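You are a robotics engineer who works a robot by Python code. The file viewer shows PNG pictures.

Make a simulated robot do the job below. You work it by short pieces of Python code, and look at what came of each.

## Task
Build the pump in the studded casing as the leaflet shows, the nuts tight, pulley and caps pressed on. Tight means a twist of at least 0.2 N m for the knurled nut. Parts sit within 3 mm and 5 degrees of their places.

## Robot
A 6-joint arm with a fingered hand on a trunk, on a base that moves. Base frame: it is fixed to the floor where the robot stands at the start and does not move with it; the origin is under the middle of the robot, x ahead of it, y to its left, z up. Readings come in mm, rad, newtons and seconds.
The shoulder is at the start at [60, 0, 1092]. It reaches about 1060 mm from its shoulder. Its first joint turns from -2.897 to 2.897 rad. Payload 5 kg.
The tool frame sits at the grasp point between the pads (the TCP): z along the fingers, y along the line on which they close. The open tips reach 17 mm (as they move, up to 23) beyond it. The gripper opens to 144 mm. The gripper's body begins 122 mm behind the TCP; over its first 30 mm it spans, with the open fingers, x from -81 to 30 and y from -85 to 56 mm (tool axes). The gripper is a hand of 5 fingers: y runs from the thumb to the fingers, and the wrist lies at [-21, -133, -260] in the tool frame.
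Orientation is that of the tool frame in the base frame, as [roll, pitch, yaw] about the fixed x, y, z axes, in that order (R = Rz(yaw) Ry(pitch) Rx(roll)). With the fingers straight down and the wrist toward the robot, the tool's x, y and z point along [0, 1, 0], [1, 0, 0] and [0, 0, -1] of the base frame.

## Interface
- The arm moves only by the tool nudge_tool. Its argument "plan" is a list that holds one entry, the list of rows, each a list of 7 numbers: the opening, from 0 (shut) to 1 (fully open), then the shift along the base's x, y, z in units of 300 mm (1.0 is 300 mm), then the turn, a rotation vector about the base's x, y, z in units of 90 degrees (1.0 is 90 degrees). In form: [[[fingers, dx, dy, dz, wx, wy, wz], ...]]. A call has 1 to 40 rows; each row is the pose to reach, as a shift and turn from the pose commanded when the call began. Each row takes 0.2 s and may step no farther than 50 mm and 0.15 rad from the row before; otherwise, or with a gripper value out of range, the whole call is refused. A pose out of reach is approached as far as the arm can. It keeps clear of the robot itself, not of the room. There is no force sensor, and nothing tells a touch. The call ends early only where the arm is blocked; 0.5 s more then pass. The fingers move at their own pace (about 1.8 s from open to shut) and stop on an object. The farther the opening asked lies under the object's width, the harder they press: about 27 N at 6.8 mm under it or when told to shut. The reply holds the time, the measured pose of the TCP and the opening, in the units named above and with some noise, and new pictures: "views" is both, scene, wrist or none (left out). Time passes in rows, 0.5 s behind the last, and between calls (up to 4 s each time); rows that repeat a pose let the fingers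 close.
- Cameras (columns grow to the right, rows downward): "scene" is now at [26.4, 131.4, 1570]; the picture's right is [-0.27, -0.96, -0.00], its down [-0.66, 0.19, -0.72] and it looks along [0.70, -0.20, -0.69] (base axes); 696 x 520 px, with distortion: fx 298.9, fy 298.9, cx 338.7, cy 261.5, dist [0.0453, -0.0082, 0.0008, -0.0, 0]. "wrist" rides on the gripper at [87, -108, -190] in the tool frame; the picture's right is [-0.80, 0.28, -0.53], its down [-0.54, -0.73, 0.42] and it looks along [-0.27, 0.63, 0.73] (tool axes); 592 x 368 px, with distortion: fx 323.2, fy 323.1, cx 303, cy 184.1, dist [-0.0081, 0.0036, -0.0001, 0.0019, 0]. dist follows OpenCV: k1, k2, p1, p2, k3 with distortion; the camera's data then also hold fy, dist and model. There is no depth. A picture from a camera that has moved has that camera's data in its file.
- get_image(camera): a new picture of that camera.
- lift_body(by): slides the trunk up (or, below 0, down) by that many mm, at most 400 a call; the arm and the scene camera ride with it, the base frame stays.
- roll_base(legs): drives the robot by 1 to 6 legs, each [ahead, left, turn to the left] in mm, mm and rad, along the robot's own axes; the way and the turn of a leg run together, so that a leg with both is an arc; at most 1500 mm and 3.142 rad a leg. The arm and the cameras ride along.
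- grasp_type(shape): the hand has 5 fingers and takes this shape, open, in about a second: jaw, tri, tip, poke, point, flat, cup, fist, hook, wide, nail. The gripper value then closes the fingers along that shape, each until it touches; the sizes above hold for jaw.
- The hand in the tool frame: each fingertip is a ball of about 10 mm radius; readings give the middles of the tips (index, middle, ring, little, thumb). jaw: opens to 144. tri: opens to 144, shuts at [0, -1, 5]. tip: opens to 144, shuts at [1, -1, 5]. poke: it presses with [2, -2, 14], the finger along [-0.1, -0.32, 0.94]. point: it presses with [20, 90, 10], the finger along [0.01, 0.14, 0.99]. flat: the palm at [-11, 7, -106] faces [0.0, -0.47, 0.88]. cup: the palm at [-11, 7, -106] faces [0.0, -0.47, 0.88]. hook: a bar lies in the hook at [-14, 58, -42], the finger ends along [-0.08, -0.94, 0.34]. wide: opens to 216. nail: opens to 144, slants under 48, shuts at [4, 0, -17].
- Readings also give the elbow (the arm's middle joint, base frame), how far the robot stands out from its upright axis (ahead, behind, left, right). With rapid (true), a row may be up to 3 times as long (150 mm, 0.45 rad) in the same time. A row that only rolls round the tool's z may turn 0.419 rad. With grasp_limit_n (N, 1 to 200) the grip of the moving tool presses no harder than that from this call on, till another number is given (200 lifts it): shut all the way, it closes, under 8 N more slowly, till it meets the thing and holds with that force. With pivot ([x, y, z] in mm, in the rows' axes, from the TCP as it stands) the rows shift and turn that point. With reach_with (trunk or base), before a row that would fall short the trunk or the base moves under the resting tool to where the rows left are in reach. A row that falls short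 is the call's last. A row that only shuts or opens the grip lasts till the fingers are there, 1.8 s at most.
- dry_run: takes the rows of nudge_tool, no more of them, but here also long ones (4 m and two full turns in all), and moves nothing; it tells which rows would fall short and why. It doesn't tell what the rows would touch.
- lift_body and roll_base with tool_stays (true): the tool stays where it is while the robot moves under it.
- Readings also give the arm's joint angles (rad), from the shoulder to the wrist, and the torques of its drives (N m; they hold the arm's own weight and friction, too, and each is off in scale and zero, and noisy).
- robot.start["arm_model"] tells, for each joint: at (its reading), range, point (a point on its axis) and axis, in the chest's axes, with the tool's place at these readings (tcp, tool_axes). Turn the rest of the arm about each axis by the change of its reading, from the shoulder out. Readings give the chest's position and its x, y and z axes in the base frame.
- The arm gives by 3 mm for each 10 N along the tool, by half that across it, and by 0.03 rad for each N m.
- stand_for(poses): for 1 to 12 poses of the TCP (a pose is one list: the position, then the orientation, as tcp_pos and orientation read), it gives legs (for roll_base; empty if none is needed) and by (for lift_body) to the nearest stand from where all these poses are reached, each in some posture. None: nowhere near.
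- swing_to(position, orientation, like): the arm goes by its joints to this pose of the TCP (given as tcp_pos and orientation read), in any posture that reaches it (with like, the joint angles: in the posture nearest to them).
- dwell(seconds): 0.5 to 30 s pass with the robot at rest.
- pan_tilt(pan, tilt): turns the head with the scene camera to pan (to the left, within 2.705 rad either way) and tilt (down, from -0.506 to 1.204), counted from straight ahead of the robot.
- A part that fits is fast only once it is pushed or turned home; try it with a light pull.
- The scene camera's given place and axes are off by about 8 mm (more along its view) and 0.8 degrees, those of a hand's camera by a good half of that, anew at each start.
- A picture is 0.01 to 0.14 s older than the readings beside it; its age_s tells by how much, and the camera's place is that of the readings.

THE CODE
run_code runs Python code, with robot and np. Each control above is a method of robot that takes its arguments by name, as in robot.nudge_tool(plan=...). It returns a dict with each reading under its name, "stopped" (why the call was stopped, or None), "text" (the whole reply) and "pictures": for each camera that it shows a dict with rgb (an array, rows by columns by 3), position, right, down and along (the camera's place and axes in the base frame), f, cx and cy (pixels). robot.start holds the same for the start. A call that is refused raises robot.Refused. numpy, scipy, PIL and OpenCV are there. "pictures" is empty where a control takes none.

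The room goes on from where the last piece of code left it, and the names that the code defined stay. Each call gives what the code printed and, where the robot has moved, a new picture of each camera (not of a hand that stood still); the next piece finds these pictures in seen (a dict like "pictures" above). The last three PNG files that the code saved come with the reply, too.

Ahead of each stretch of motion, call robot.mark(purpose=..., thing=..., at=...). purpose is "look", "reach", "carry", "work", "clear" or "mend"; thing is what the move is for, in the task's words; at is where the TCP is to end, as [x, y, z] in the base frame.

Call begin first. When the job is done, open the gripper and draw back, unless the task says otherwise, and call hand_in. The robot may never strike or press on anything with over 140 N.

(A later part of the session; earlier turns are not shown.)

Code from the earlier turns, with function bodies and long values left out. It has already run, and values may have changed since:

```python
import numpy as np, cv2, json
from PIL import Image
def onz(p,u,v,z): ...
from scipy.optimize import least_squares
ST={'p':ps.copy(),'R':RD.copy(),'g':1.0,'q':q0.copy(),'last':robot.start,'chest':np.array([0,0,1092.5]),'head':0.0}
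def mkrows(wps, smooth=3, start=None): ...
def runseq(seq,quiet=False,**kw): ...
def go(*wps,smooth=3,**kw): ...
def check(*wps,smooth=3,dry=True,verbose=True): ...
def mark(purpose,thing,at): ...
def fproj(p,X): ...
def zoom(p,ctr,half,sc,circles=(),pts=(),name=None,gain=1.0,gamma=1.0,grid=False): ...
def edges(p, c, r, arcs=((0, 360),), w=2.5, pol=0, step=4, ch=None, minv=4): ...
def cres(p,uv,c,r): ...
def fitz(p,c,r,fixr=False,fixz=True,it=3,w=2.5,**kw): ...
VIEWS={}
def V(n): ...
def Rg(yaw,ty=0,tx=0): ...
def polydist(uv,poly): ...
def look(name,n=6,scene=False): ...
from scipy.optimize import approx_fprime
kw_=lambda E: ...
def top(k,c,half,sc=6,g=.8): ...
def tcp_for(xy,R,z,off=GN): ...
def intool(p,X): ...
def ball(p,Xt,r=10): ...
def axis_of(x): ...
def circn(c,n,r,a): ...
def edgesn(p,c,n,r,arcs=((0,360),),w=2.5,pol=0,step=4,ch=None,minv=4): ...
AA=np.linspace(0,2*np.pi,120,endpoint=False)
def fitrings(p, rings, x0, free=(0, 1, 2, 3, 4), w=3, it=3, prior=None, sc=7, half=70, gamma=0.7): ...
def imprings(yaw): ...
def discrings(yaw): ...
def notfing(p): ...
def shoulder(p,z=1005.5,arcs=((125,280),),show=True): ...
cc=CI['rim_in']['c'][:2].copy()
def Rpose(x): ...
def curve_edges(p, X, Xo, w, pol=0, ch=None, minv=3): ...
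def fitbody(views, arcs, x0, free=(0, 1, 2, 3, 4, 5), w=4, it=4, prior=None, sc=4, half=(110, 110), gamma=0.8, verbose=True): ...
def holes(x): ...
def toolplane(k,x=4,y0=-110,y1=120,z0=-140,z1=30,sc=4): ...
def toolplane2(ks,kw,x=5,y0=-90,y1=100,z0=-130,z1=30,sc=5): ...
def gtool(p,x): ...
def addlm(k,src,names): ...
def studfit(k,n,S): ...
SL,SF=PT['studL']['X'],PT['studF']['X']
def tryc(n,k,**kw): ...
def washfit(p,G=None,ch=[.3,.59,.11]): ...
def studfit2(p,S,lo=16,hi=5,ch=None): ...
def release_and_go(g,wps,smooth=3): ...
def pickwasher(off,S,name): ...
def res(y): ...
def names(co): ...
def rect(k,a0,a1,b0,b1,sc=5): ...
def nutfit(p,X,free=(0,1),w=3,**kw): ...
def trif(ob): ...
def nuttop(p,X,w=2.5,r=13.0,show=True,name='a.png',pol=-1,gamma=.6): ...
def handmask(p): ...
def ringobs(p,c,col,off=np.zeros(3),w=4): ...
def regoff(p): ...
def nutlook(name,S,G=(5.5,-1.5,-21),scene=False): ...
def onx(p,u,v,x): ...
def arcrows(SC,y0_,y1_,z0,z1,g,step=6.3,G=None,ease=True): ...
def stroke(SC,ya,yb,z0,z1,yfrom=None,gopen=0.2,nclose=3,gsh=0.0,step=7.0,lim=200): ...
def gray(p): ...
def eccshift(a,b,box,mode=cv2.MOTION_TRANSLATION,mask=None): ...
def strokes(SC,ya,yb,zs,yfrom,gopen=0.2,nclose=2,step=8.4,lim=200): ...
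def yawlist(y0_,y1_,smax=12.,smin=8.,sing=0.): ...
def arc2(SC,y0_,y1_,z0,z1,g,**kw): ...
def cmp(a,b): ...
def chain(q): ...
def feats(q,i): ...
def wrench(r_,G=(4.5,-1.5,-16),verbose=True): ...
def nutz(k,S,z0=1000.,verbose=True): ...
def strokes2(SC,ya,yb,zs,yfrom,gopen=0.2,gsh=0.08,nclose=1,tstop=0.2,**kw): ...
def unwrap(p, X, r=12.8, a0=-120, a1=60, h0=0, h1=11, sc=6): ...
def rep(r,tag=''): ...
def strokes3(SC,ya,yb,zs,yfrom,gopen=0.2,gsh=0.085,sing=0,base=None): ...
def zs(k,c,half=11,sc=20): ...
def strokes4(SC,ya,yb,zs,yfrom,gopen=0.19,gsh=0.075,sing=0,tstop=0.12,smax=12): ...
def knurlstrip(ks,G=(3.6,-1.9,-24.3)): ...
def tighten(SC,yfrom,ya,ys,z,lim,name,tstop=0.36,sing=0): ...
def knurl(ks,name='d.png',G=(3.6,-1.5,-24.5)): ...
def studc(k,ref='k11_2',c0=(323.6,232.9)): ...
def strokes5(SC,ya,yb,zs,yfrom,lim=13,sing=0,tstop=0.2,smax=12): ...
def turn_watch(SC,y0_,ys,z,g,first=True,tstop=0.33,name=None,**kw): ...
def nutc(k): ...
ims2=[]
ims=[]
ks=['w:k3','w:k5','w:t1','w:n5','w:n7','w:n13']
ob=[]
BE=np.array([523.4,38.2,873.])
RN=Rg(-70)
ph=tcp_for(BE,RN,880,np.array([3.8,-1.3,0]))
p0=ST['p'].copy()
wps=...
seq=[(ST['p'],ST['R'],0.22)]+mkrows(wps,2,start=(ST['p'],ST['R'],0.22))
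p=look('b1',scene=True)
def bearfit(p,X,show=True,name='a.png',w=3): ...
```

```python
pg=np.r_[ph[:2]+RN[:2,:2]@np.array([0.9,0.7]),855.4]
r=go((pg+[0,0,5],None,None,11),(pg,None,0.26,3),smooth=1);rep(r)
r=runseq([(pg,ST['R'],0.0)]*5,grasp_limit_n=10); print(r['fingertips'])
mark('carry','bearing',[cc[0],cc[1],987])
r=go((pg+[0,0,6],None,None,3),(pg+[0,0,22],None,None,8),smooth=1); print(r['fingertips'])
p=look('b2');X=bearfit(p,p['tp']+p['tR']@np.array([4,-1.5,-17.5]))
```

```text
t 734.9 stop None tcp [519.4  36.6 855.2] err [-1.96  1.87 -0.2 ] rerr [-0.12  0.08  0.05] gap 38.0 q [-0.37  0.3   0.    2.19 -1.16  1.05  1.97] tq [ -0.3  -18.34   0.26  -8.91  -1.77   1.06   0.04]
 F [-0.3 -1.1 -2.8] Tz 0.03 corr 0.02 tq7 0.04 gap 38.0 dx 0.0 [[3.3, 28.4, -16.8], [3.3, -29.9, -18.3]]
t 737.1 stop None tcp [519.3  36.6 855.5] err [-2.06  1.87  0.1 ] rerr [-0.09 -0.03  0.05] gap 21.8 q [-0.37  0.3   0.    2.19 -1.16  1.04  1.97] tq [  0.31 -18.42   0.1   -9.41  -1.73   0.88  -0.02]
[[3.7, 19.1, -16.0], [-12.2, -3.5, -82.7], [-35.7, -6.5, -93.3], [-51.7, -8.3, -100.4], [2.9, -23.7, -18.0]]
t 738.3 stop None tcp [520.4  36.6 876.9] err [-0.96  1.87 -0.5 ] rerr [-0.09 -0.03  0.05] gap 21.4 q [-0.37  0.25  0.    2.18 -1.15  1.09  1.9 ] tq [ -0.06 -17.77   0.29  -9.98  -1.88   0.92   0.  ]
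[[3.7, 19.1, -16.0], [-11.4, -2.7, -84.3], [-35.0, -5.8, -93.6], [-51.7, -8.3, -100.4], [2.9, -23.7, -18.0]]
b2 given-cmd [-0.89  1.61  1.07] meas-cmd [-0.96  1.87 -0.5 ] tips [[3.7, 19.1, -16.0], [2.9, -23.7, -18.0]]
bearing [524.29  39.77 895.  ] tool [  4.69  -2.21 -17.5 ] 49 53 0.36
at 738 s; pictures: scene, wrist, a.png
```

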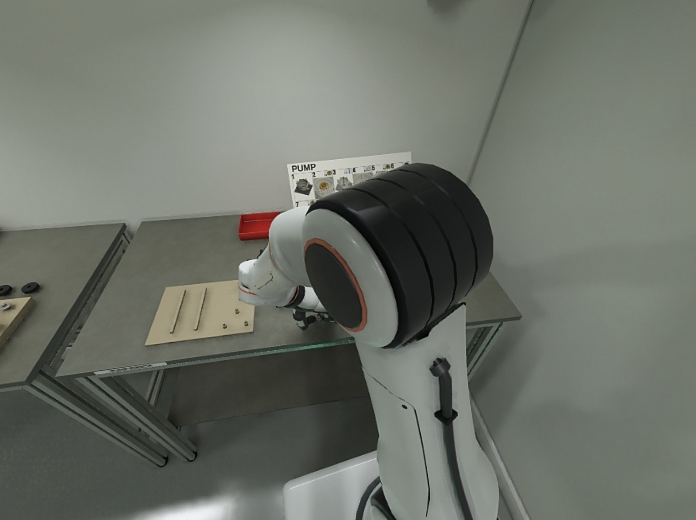

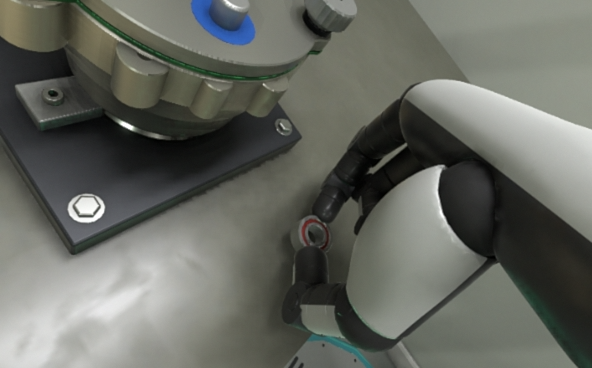

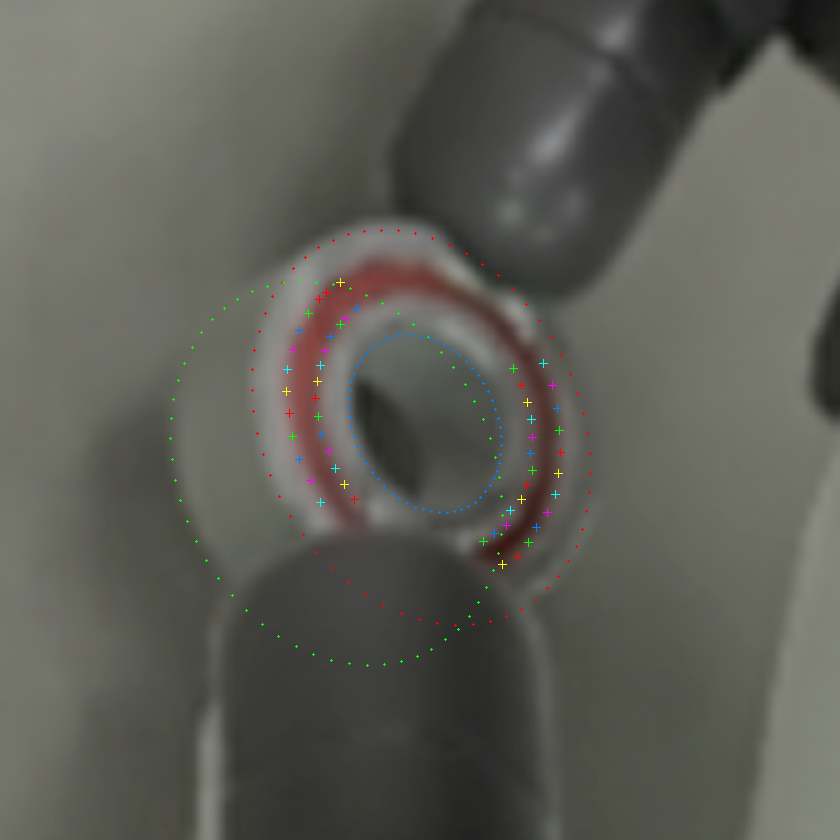

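```python
RC=Rg(-45);GB=np.array([4.6,-2.0,-17.5]);pF=tcp_for(cc,RC,1019.5,GB)+[0.4,0,0];print(pF)
p0=ST['p'].copy()
wps=[(p0+[0,0,25],None,None,18),([535,36,1005],Rg(-65),None,38),([590,40,1040],Rg(-55),None,36),([pF[0]-8,pF[1],1038],RC,None,32),(pF,RC,None,10)]
Q=check(*wps,dry=False)
r=go(*wps);print(r['fingertips'])
p=look('b3');X=bearfit(p,p['tp']+p['tR']@GB)
def beartilt(p,X):
    kw=dict(ch=[1,-.5,-.5],minv=1.2);x=np.r_[X,0,0]
    for i in range(3):
        n_=axis_of(x);Es=[edgesn(p,x[:3],n_,rr_,w=2 if i==0 else 1.5,pol=pl,**kw) for rr_,pl in ((11.3,-1),(8.6,1))];Es=[e[notfing(p)(e)] for e in Es]
        def fn(y):
            z=np.r_[y[:2],X[2],y[2:]];n_=axis_of(z)
            return np.r_[np.concatenate([polydist(e,fproj(p,circn(z[:3],n_,rr_,AA))) for e,rr_ in zip(Es,(11.3,8.6))]),y[2:]/15]
        s=least_squares(fn,x[[0,1,3,4]],loss='cauchy',f_scale=.3,jac=lambda y:approx_fprime(y,fn,1e-3));x=np.r_[s.x[:2],X[2],s.x[2:]]
    print('with tilt',x,'tool',intool(p,x[:3]),'axis in tool',(p['tR'].T@axis_of(x)).round(3),round(np.median(abs(s.fun)),2));return x
x=beartilt(p,X)
c3=np.r_[cc,0]
zoom(p,c3+[0,0,1008],50,9,circles=[(c3+[0,0,993],18.3),(c3+[0,0,993],14.6),(c3+[0,0,989.7],6),(c3+[0,0,1005.5],6),(c3+[0,0,1021],5)],gamma=.7,name='b.png')
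```

```text
[ 668.39   43.06 1019.5 ]
rows 15 maxerr 0.0 qend [-0.24  0.26  0.    1.77 -1.    1.04  1.15] min|q6| 1.04 maxdq [0.02 0.05 0.   0.06 0.02 0.05 0.11]
t 741.8 stop None tcp [ 668.8   43.  1018.9] err [ 0.41 -0.06 -0.6 ] rerr [-0.06  0.11 -0.08] gap 21.4 q [-0.24  0.25  0.    1.77 -1.    1.04  1.15] tq [  0.22 -22.2    0.41 -13.31  -2.2   -1.42   0.03]
[[3.7, 19.1, -16.0], [-11.4, -2.7, -84.3], [-35.0, -5.8, -93.6], [-51.7, -8.3, -100.4], [2.9, -23.7, -18.0]]
b3 given-cmd [-1.13  0.81  0.63] meas-cmd [ 0.41 -0.06 -0.6 ] tips [[3.7, 19.1, -16.0], [2.9, -23.7, -18.0]]
bearing [ 669.93   48.39 1036.91] tool [  4.8   -2.43 -17.5 ] 48 54 0.38
with tilt [ 670.22   48.1  1036.91   -2.71    3.35] tool [  4.79  -2.02 -17.5 ] axis in tool [ 0.01 -0.07 -1.  ] 0.24
at 742 s; pictures: scene, wrist, a.png, b.png
```

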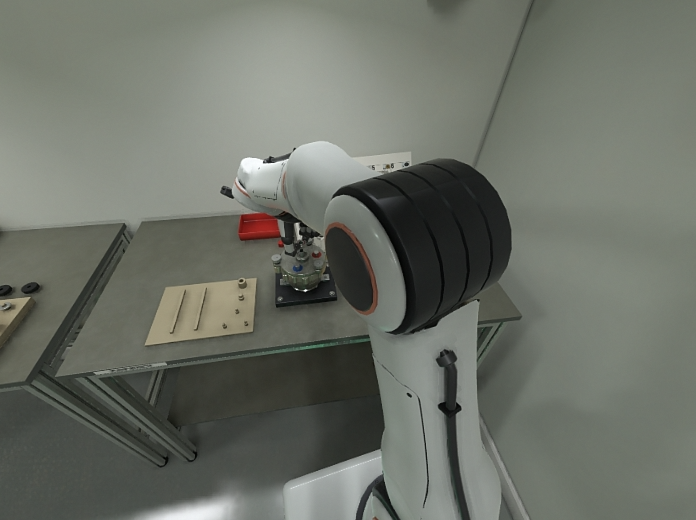

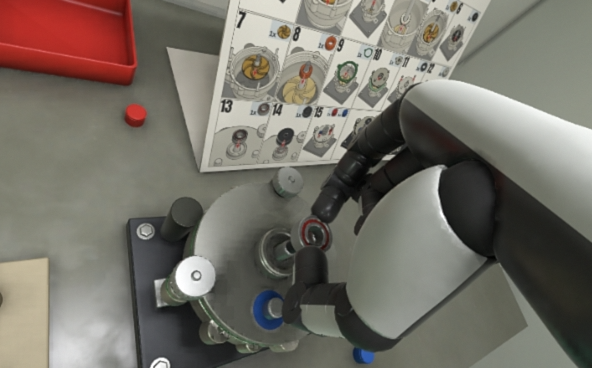

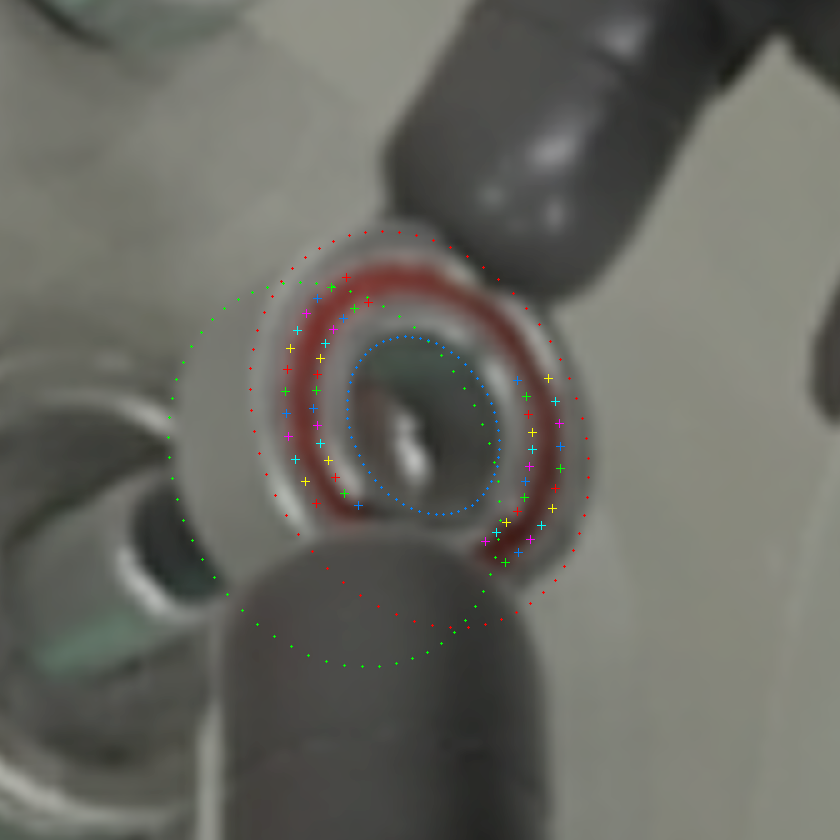

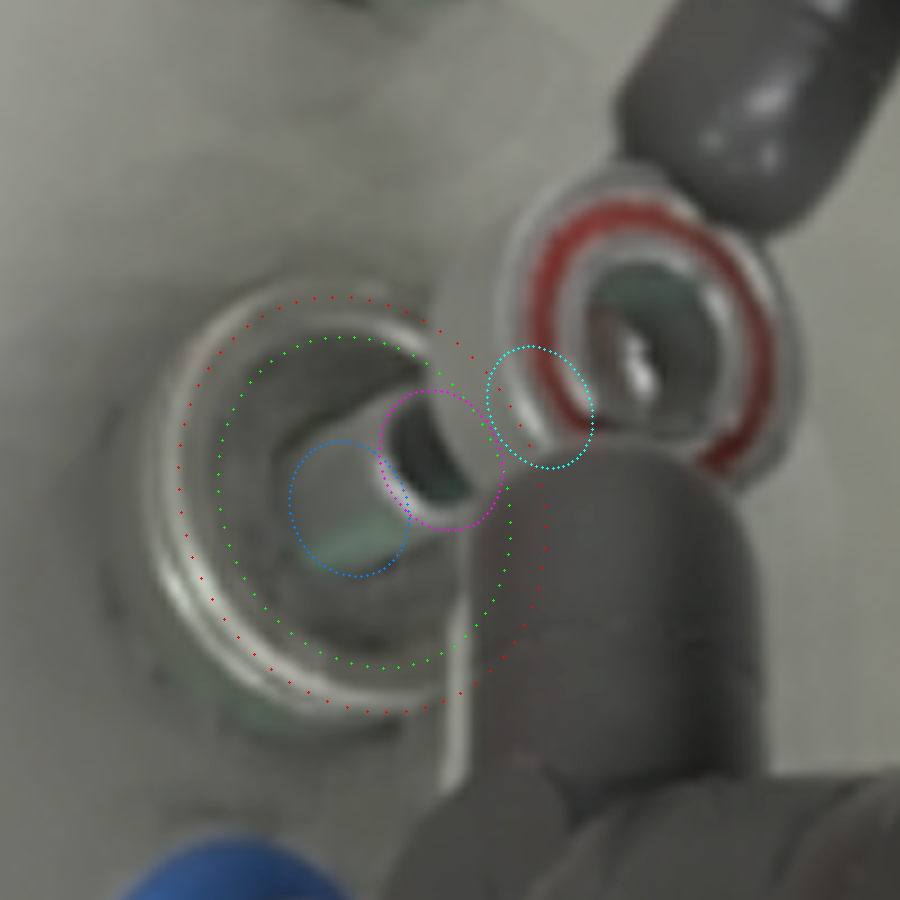

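```python
pt=ST['p']+[-0.1,0.3,0]
r=go((np.r_[pt[:2],1015],None,None,2.5),(np.r_[pt[:2],1011],None,None,2),(np.r_[pt[:2],1001],None,None,3.4),(np.r_[pt[:2],995],None,None,1.5),smooth=1);rep(r)
p=look('b4');X=bearfit(p,p['tp']+p['tR']@GB);x=beartilt(p,X)
```

```text
t 744.4 stop None tcp [668.2  44.1 994.2] err [-0.09  0.74 -0.8 ] rerr [ 0.06  0.06 -0.19] gap 21.3 q [-0.24  0.28  0.    1.8  -1.02  0.99  1.22] tq [ -0.08 -22.74   0.24 -13.1   -2.2   -1.31   0.07]
 F [ 0.5 -0.  -0.8] Tz 0.03 corr 0.04 tq7 0.07 gap 21.3 dx 0.8 [[3.7, 19.1, -16.0], [2.9, -23.7, -18.0]]
b4 given-cmd [-0.66  0.62 -1.57] meas-cmd [-0.09  0.74 -0.8 ] tips [[3.7, 19.1, -16.0], [2.9, -23.7, -18.0]]
bearing [ 669.6    49.21 1011.66] tool [  4.86  -2.68 -17.5 ] 41 48 0.25
with tilt [ 669.7    49.03 1011.66   -0.95    1.96] tool [  4.8   -2.48 -17.5 ] axis in tool [ 0.01 -0.04 -1.  ] 0.24
at 744 s; pictures: scene, wrist, a.png
```

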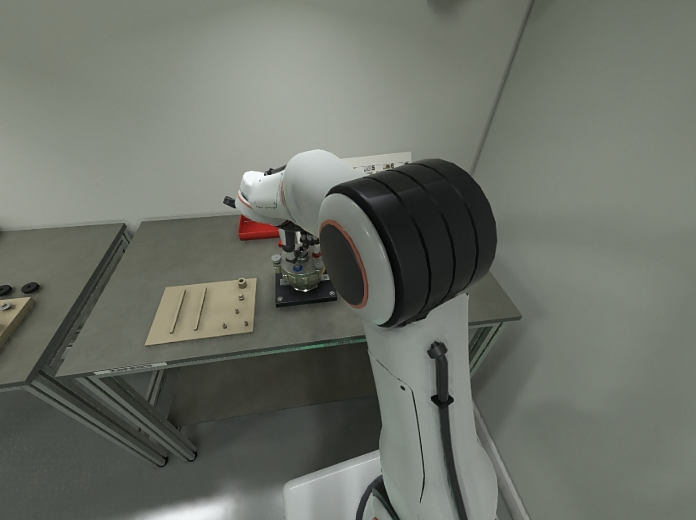

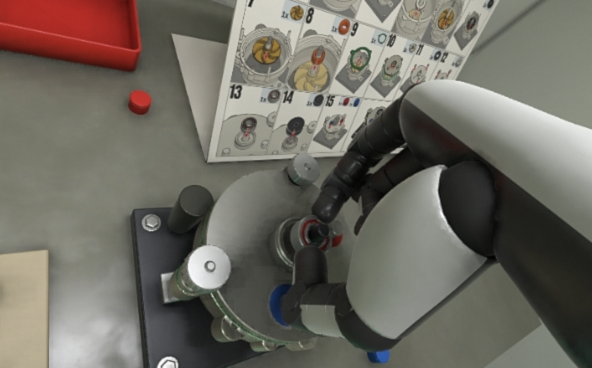

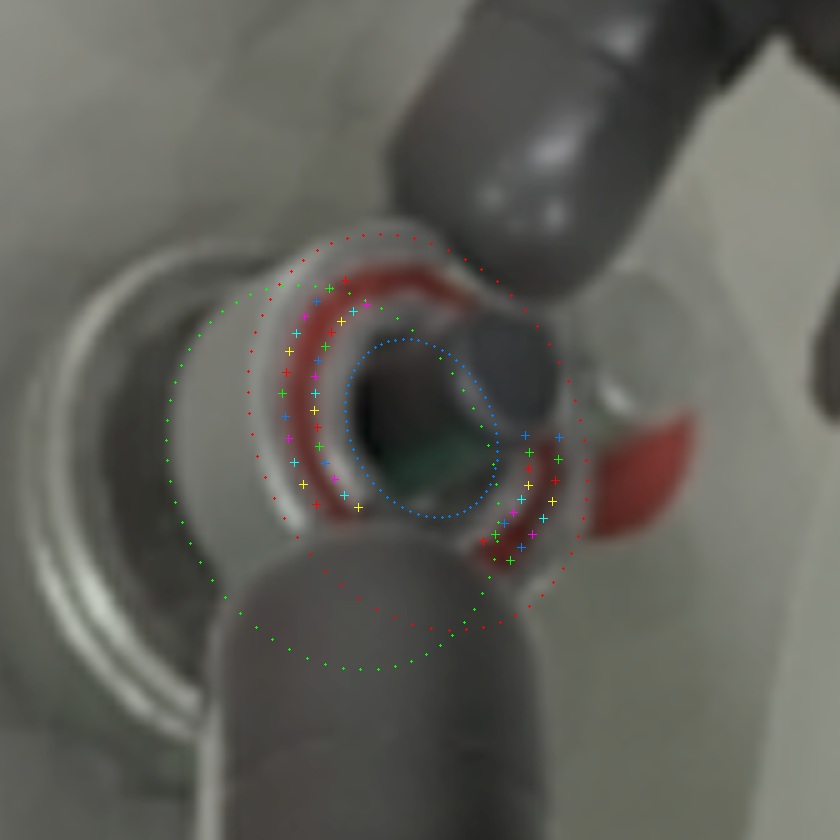

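```python
pt=ST['p']+[0.1,-0.3,0]
r=go((np.r_[pt[:2],987],None,None,2.7),smooth=1);rep(r)
mark('clear','bearing',[pt[0],pt[1],1030])
r=release_and_go(0.25,[(np.r_[pt[:2],1012],None,None,12),(np.r_[pt[:2],1032],None,None,20)],smooth=1)
p=look('b5')
def bearz(p,z0,c=cc,name='a.png'):
    o=regoff(p);print('off',o);o=np.zeros(3) if o is None else o
    X=bearfit(p,np.r_[c,z0]+o,show=False);d=X-p['position'];d/=d[2];t=-((X-o)[:2]-c)@d[:2]/(d[:2]@d[:2]);Y=X+t*d;print('on the axis',Y-o)
    zoom(p,Y,45,10,circles=[(Y,14),(np.r_[Y[:2],993],19.3),(np.r_[Y[:2],1021],5)],gamma=.7,name=name);return Y-o
Y=bearz(p,1000.3)
```

```text
t 745.4 stop None tcp [667.1  44.5 991. ] err [-1.29  1.44  4.  ] rerr [ 0.06 -0.11 -0.02] gap 22.0 q [-0.24  0.28  0.    1.81 -1.02  0.98  1.23] tq [  0.67 -18.55   0.2  -10.96  -1.56  -0.78  -0.09]
 F [-0.6  0.1  4.5] Tz 0.02 corr 0.01 tq7 -0.09 gap 22.0 dx 0.8 [[3.7, 19.1, -16.0], [2.9, -22.8, -18.3]]
t 747.6 stop None tcp [ 668.1   43.5 1031.6] err [-0.29  0.44 -0.4 ] rerr [-0.11 -0.02 -0.14] gap 36.8 q [-0.24  0.24  0.    1.76 -1.    1.07  1.12] tq [ -0.01 -21.76   0.34 -13.84  -2.09  -1.4   -0.04]
b5 given-cmd [-0.65  0.37  0.11] meas-cmd [-0.29  0.44 -0.4 ] tips [[3.1, 28.1, -15.3], [3.2, -29.9, -17.5]]
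off [ 0.57 -0.27  0.  ]
bearing [ 670.92   48.75 1000.3 ] tool [ 5.84 -1.85 31.55] 73 82 0.13
on the axis [670.43  48.41 999.36]
at 748 s; pictures: scene, wrist, a.png
```

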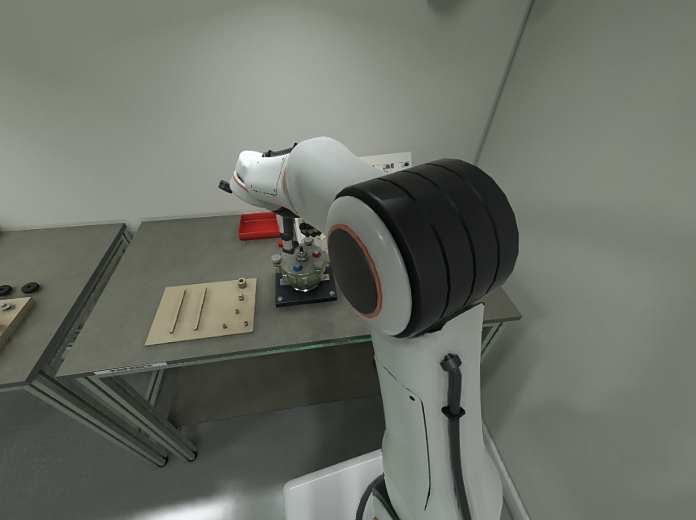

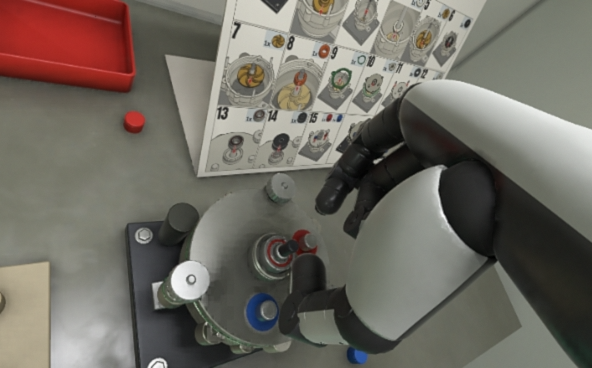

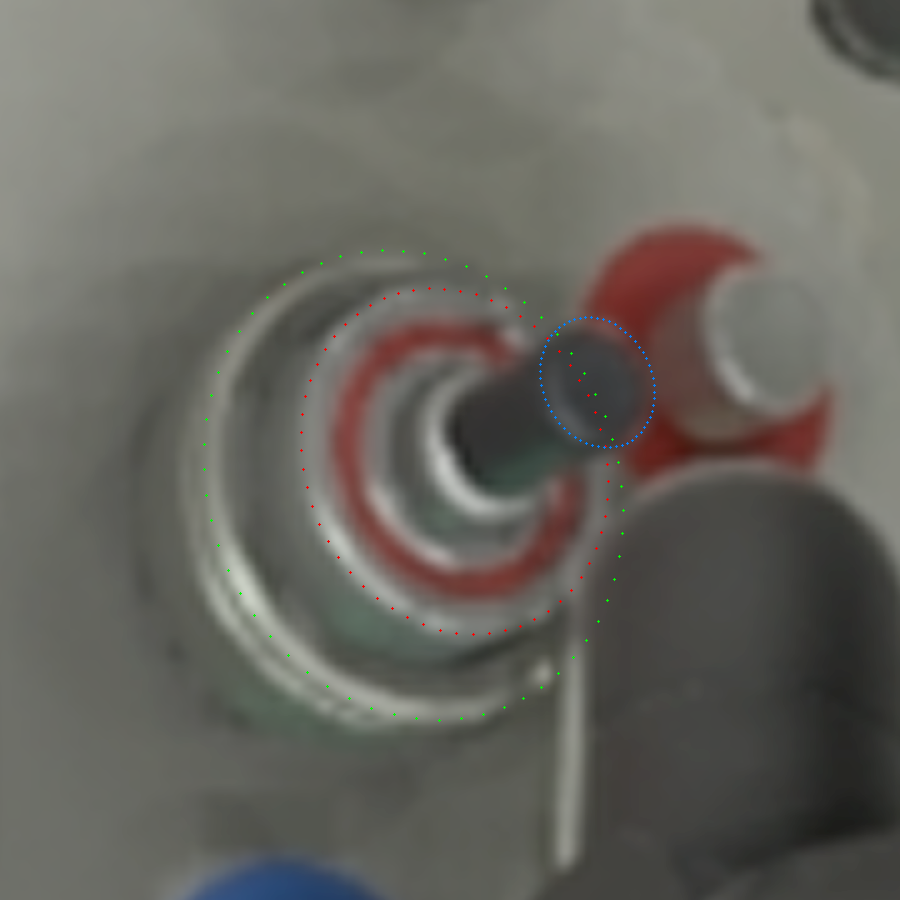

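```python
ims=[]
for k in ['k6','t5','n13','k4','n7','w9']:
    w_=V('w:'+k);o=regoff(w_);c3=np.r_[cc+[.45,.2],0]+o
    ims.append(zoom(w_,c3+[0,0,993],42,7,circles=[(c3+[0,0,993],18.5),(c3+[0,0,993],15),(c3+[0,0,989.7],6),(c3+[0,0,1005.5],6),(c3+[0,0,1021],5),(c3+[0,0,980],18.5)],gamma=1.1))
Image.fromarray(np.vstack([np.hstack(ims[:3]),np.hstack(ims[3:])])).save('a.png')
ims=[]
for k in ['k6','n13']:
    w_=V('w:'+k);o=regoff(w_);c3=np.r_[cc+[.45,.2],0]+o
    ims.append(zoom(w_,c3+[0,0,993],40,11,gamma=1.1,grid=True))
Image.fromarray(np.hstack(ims)).save('b.png')
```

```text
at 748 s; pictures: a.png, b.png
```

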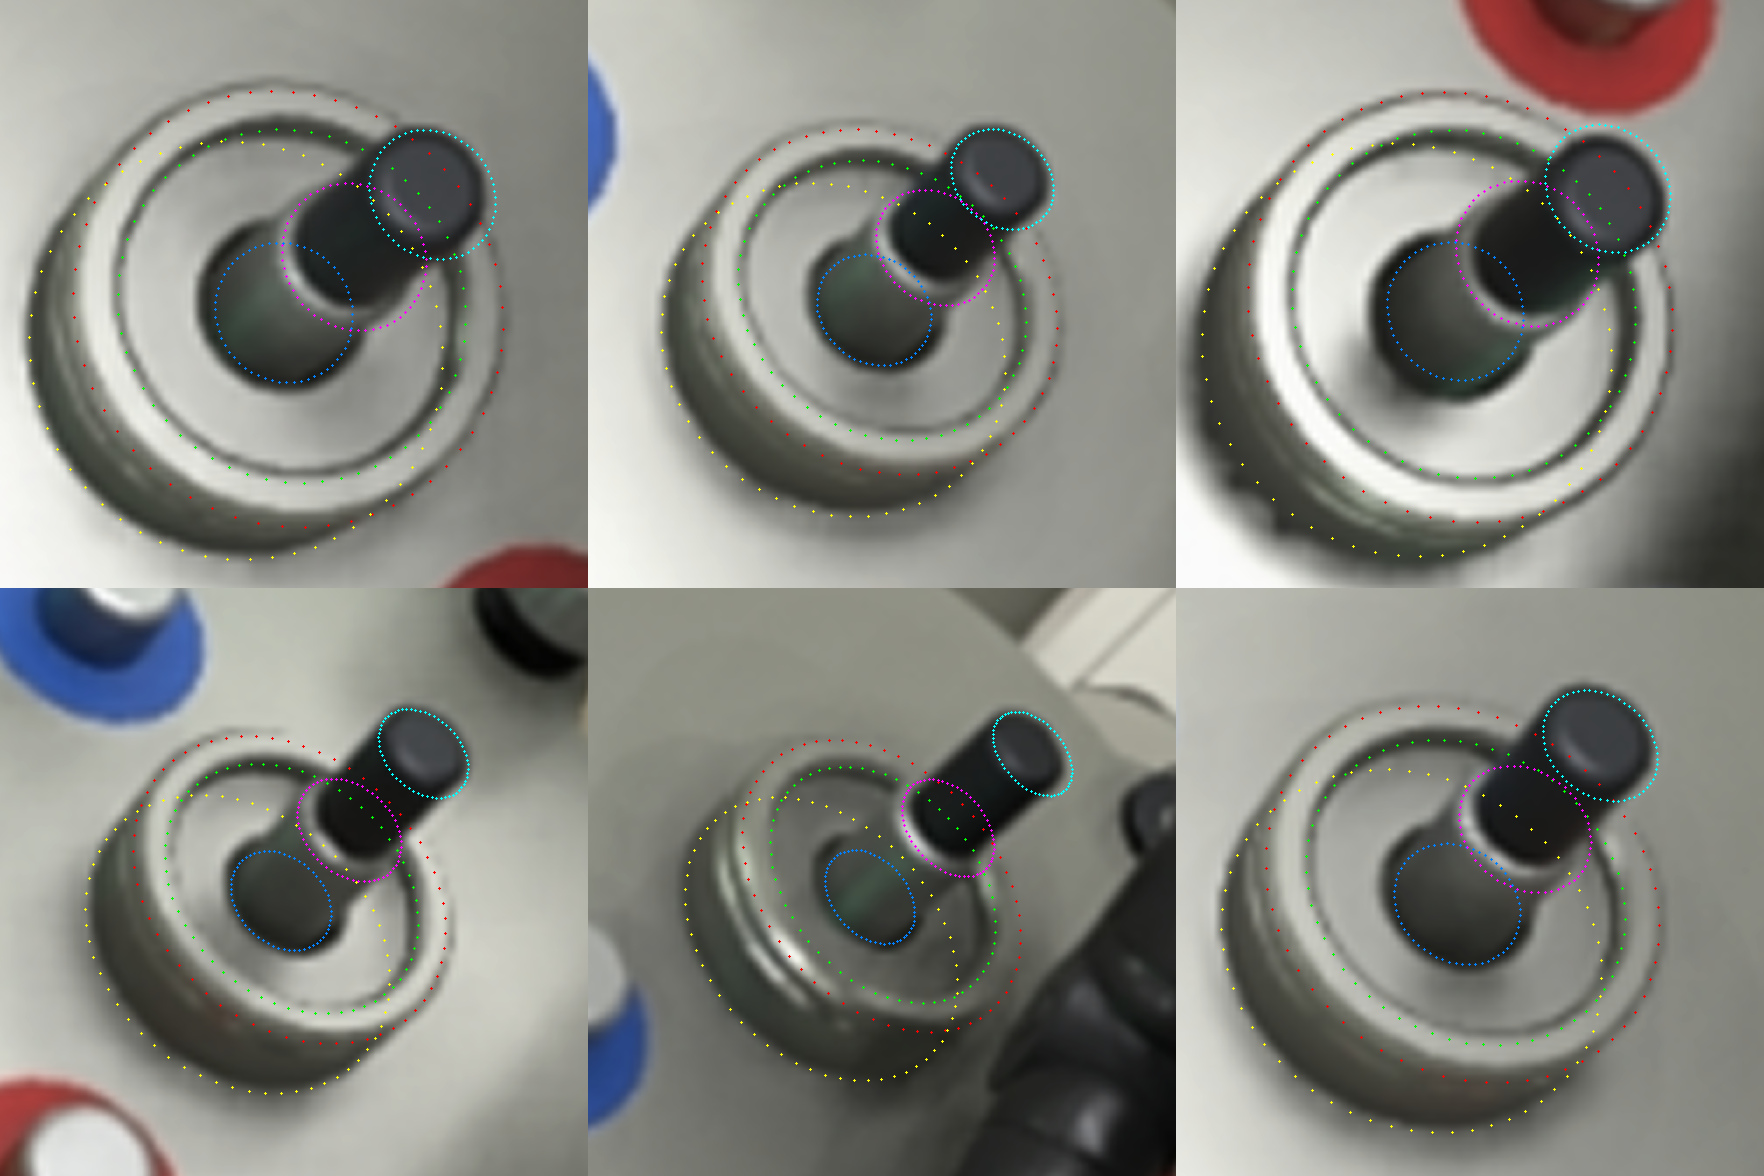

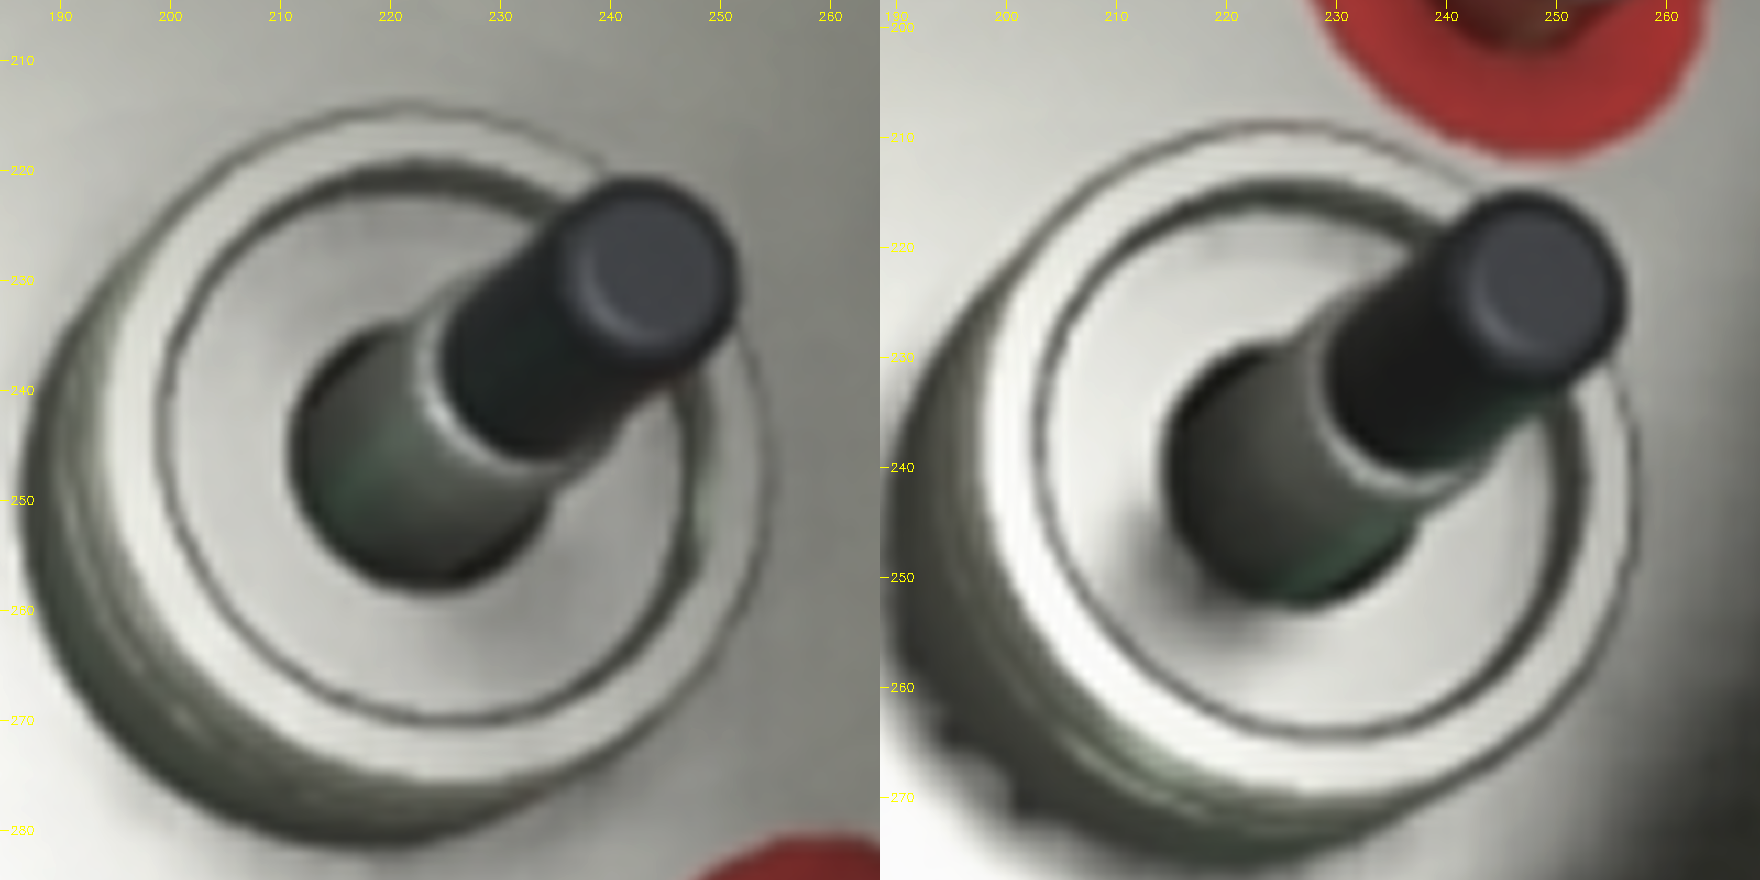

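```python
s_=V('s:n8')
print('table corners',[onz(s_,u_,v_,862.3).round() for u_,v_ in ((521,317),(438,199),(56,376),(300,348))])
zoom(V('s:k1'),(450,400),(130,120),4,gamma=.6,grid=True,name='a.png')
PU=np.array([942,-515,880.]);ims=[]
for k in ['w:k1','w:k2','w:j1','w:j2','w:j3','s:n8']:
    w_=V(k);ims.append(zoom(w_,PU,30,9,grid=True,gamma=.55))
Image.fromarray(np.vstack([np.hstack(ims[:3]),np.hstack(ims[3:])])).save('b.png')
zoom(V('s:n8'),(450,400),(130,120),4,gamma=.6,grid=True,name='c.png')
```

```text
table corners [array([ 387., -511.,  862.]), array([ 999., -600.,  862.]), array([552., 665., 862.]), array([459., 104., 862.])]
at 748 s; pictures: a.png, b.png, c.png
```

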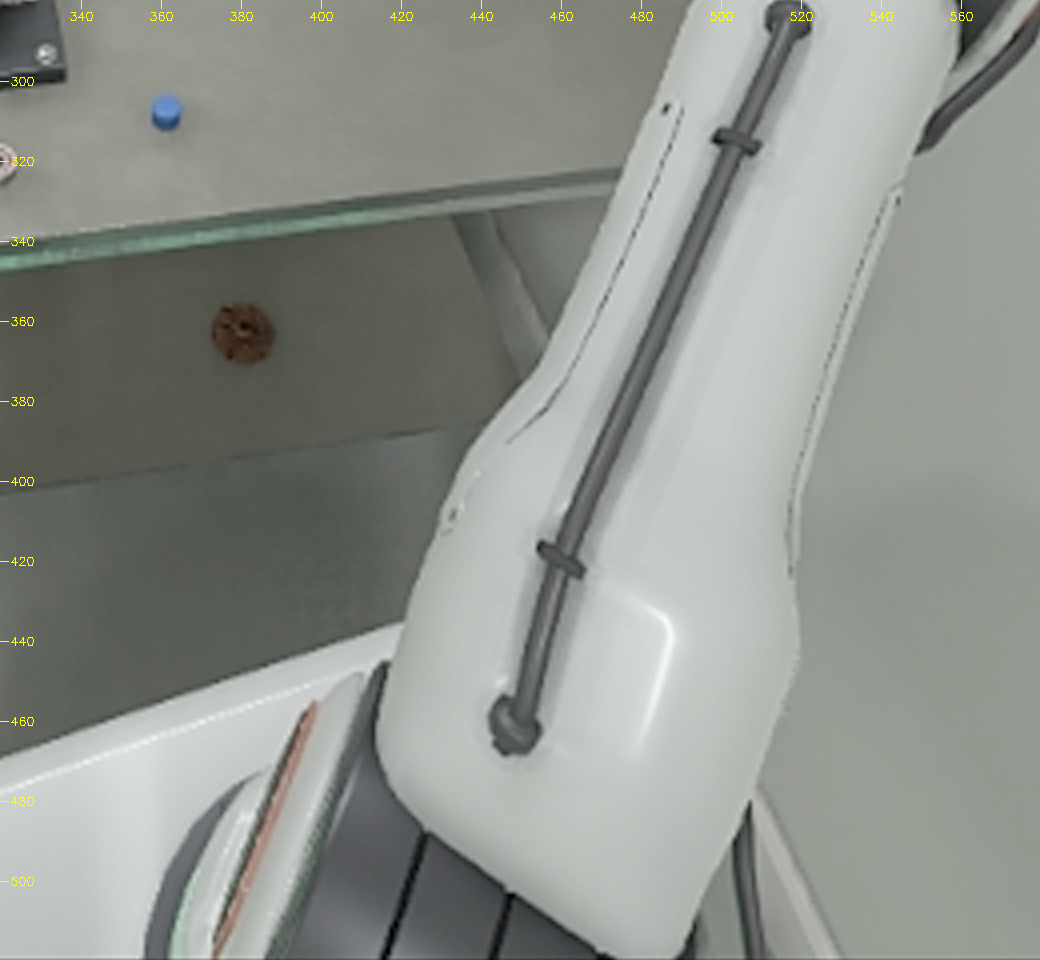

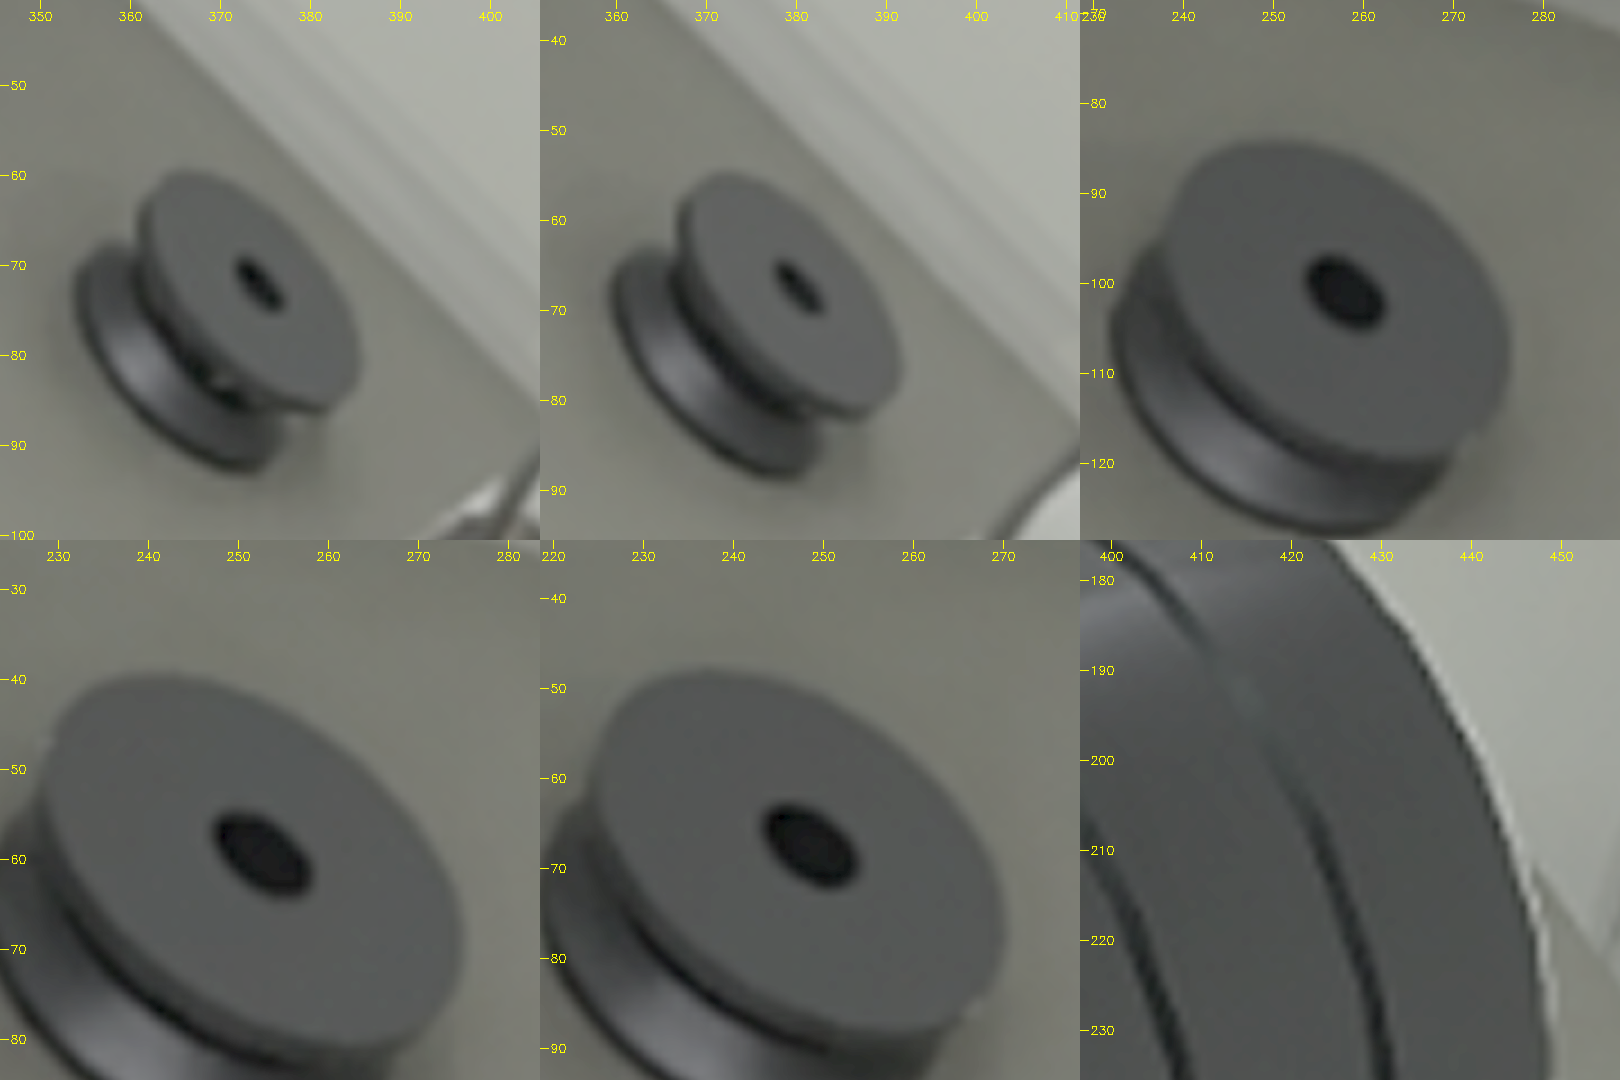

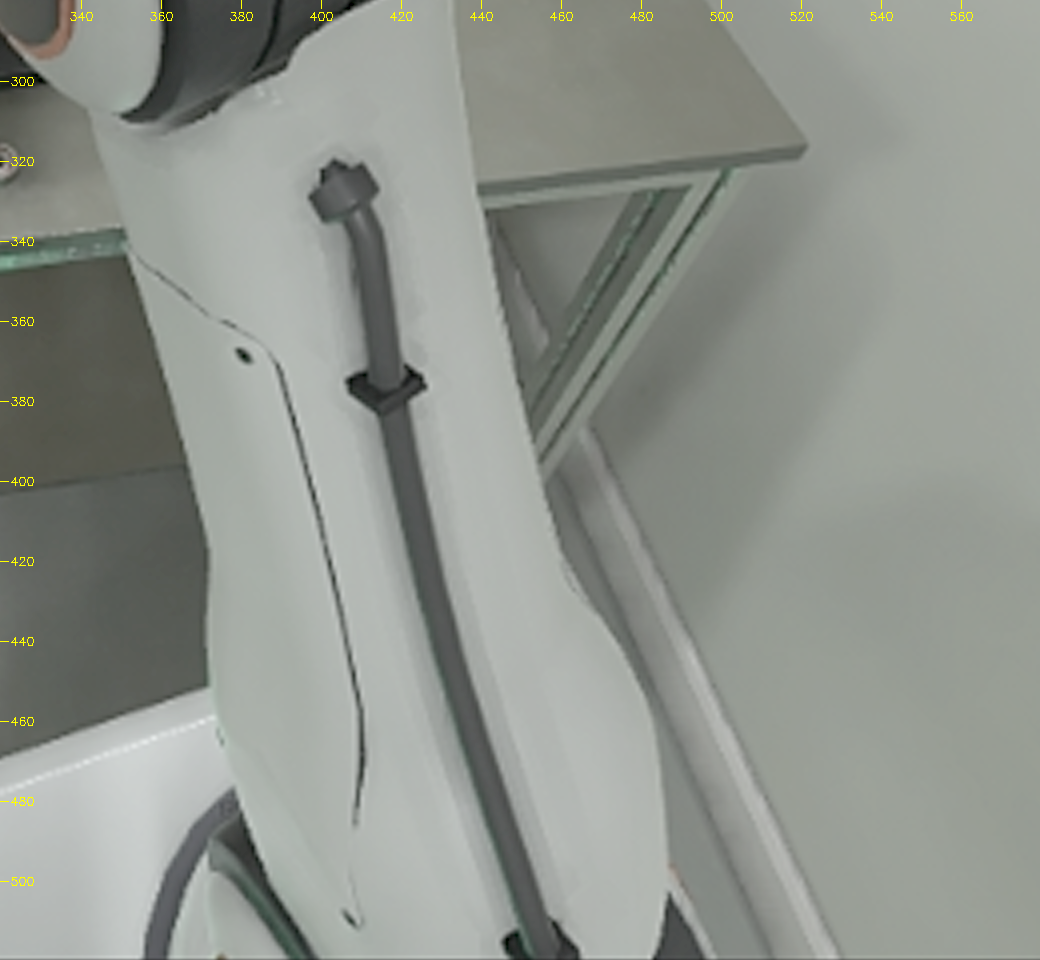

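```python
print('wall foot',[onz(s_,u_,v_,0).round() for u_,v_ in ((461,405),(488,465),(513,519))])
print('leg',onz(V('s:m2') if 's:m2' in VIEWS else V('s:w1'),437,420,0).round(), onz(s_,502,322,835).round(), onz(s_,486,326,835).round())
print('base corner',onz(V('s:k1'),283,486,330).round(),onz(V('s:k1'),419,436,330).round())
ims=[zoom(V(k),(380,362),40,8,gamma=.6) for k in ('s:0','s:k1')];Image.fromarray(np.hstack(ims)).save('a.png')
ob=[(V('w:k1'),374.4,72.2),(V('w:k2'),380.3,67.5),(V('w:j1'),258,101),(V('w:j2'),252.7,59.5),(V('w:j3'),248.4,67.5)];cT=PU;X,res_=trif(ob);print(X,res_)
PU=X
ims=[]
for k in ['w:k1','w:j1','w:j2']:
    w_=V(k);c_,r_0,uv,md=fitz(w_,PU,21,arcs=((0,360),),pol=0,w=3);print(k,c_,r_0,md)
    ims.append(zoom(w_,PU-[0,0,8],36,8,circles=[(c_,r_0),(c_,5),(c_-[0,0,3],r_0),(np.r_[c_[:2],862.3],r_0),(np.r_[c_[:2],865.3],r_0)],gamma=.55))
Image.fromarray(np.hstack(ims)).save('b.png')
```

```text
wall foot [array([ 447., -634.,    0.]), array([ 199., -604.,    0.]), array([  24., -586.,    0.])]
leg [ 417. -484.    0.] [ 400. -472.  835.] [ 400. -420.  835.]
base corner [300. 235. 330.] [ 307. -265.  330.]
[ 939.26 -513.77  878.67] [[0.12, 0.34], [-0.35, -0.27], [-0.03, 0.45], [0.18, -0.72], [-0.02, 0.13]]
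w:k1 [ 939.05 -513.21  878.67] 20.895773262199835 0.11619254887319688
w:j1 [ 939.47 -513.84  878.67] 20.988013451670987 0.1223450403784095
w:j2 [ 938.26 -513.2   878.67] 20.751544627562204 0.003912178048495529
at 748 s; pictures: a.png, b.png
```

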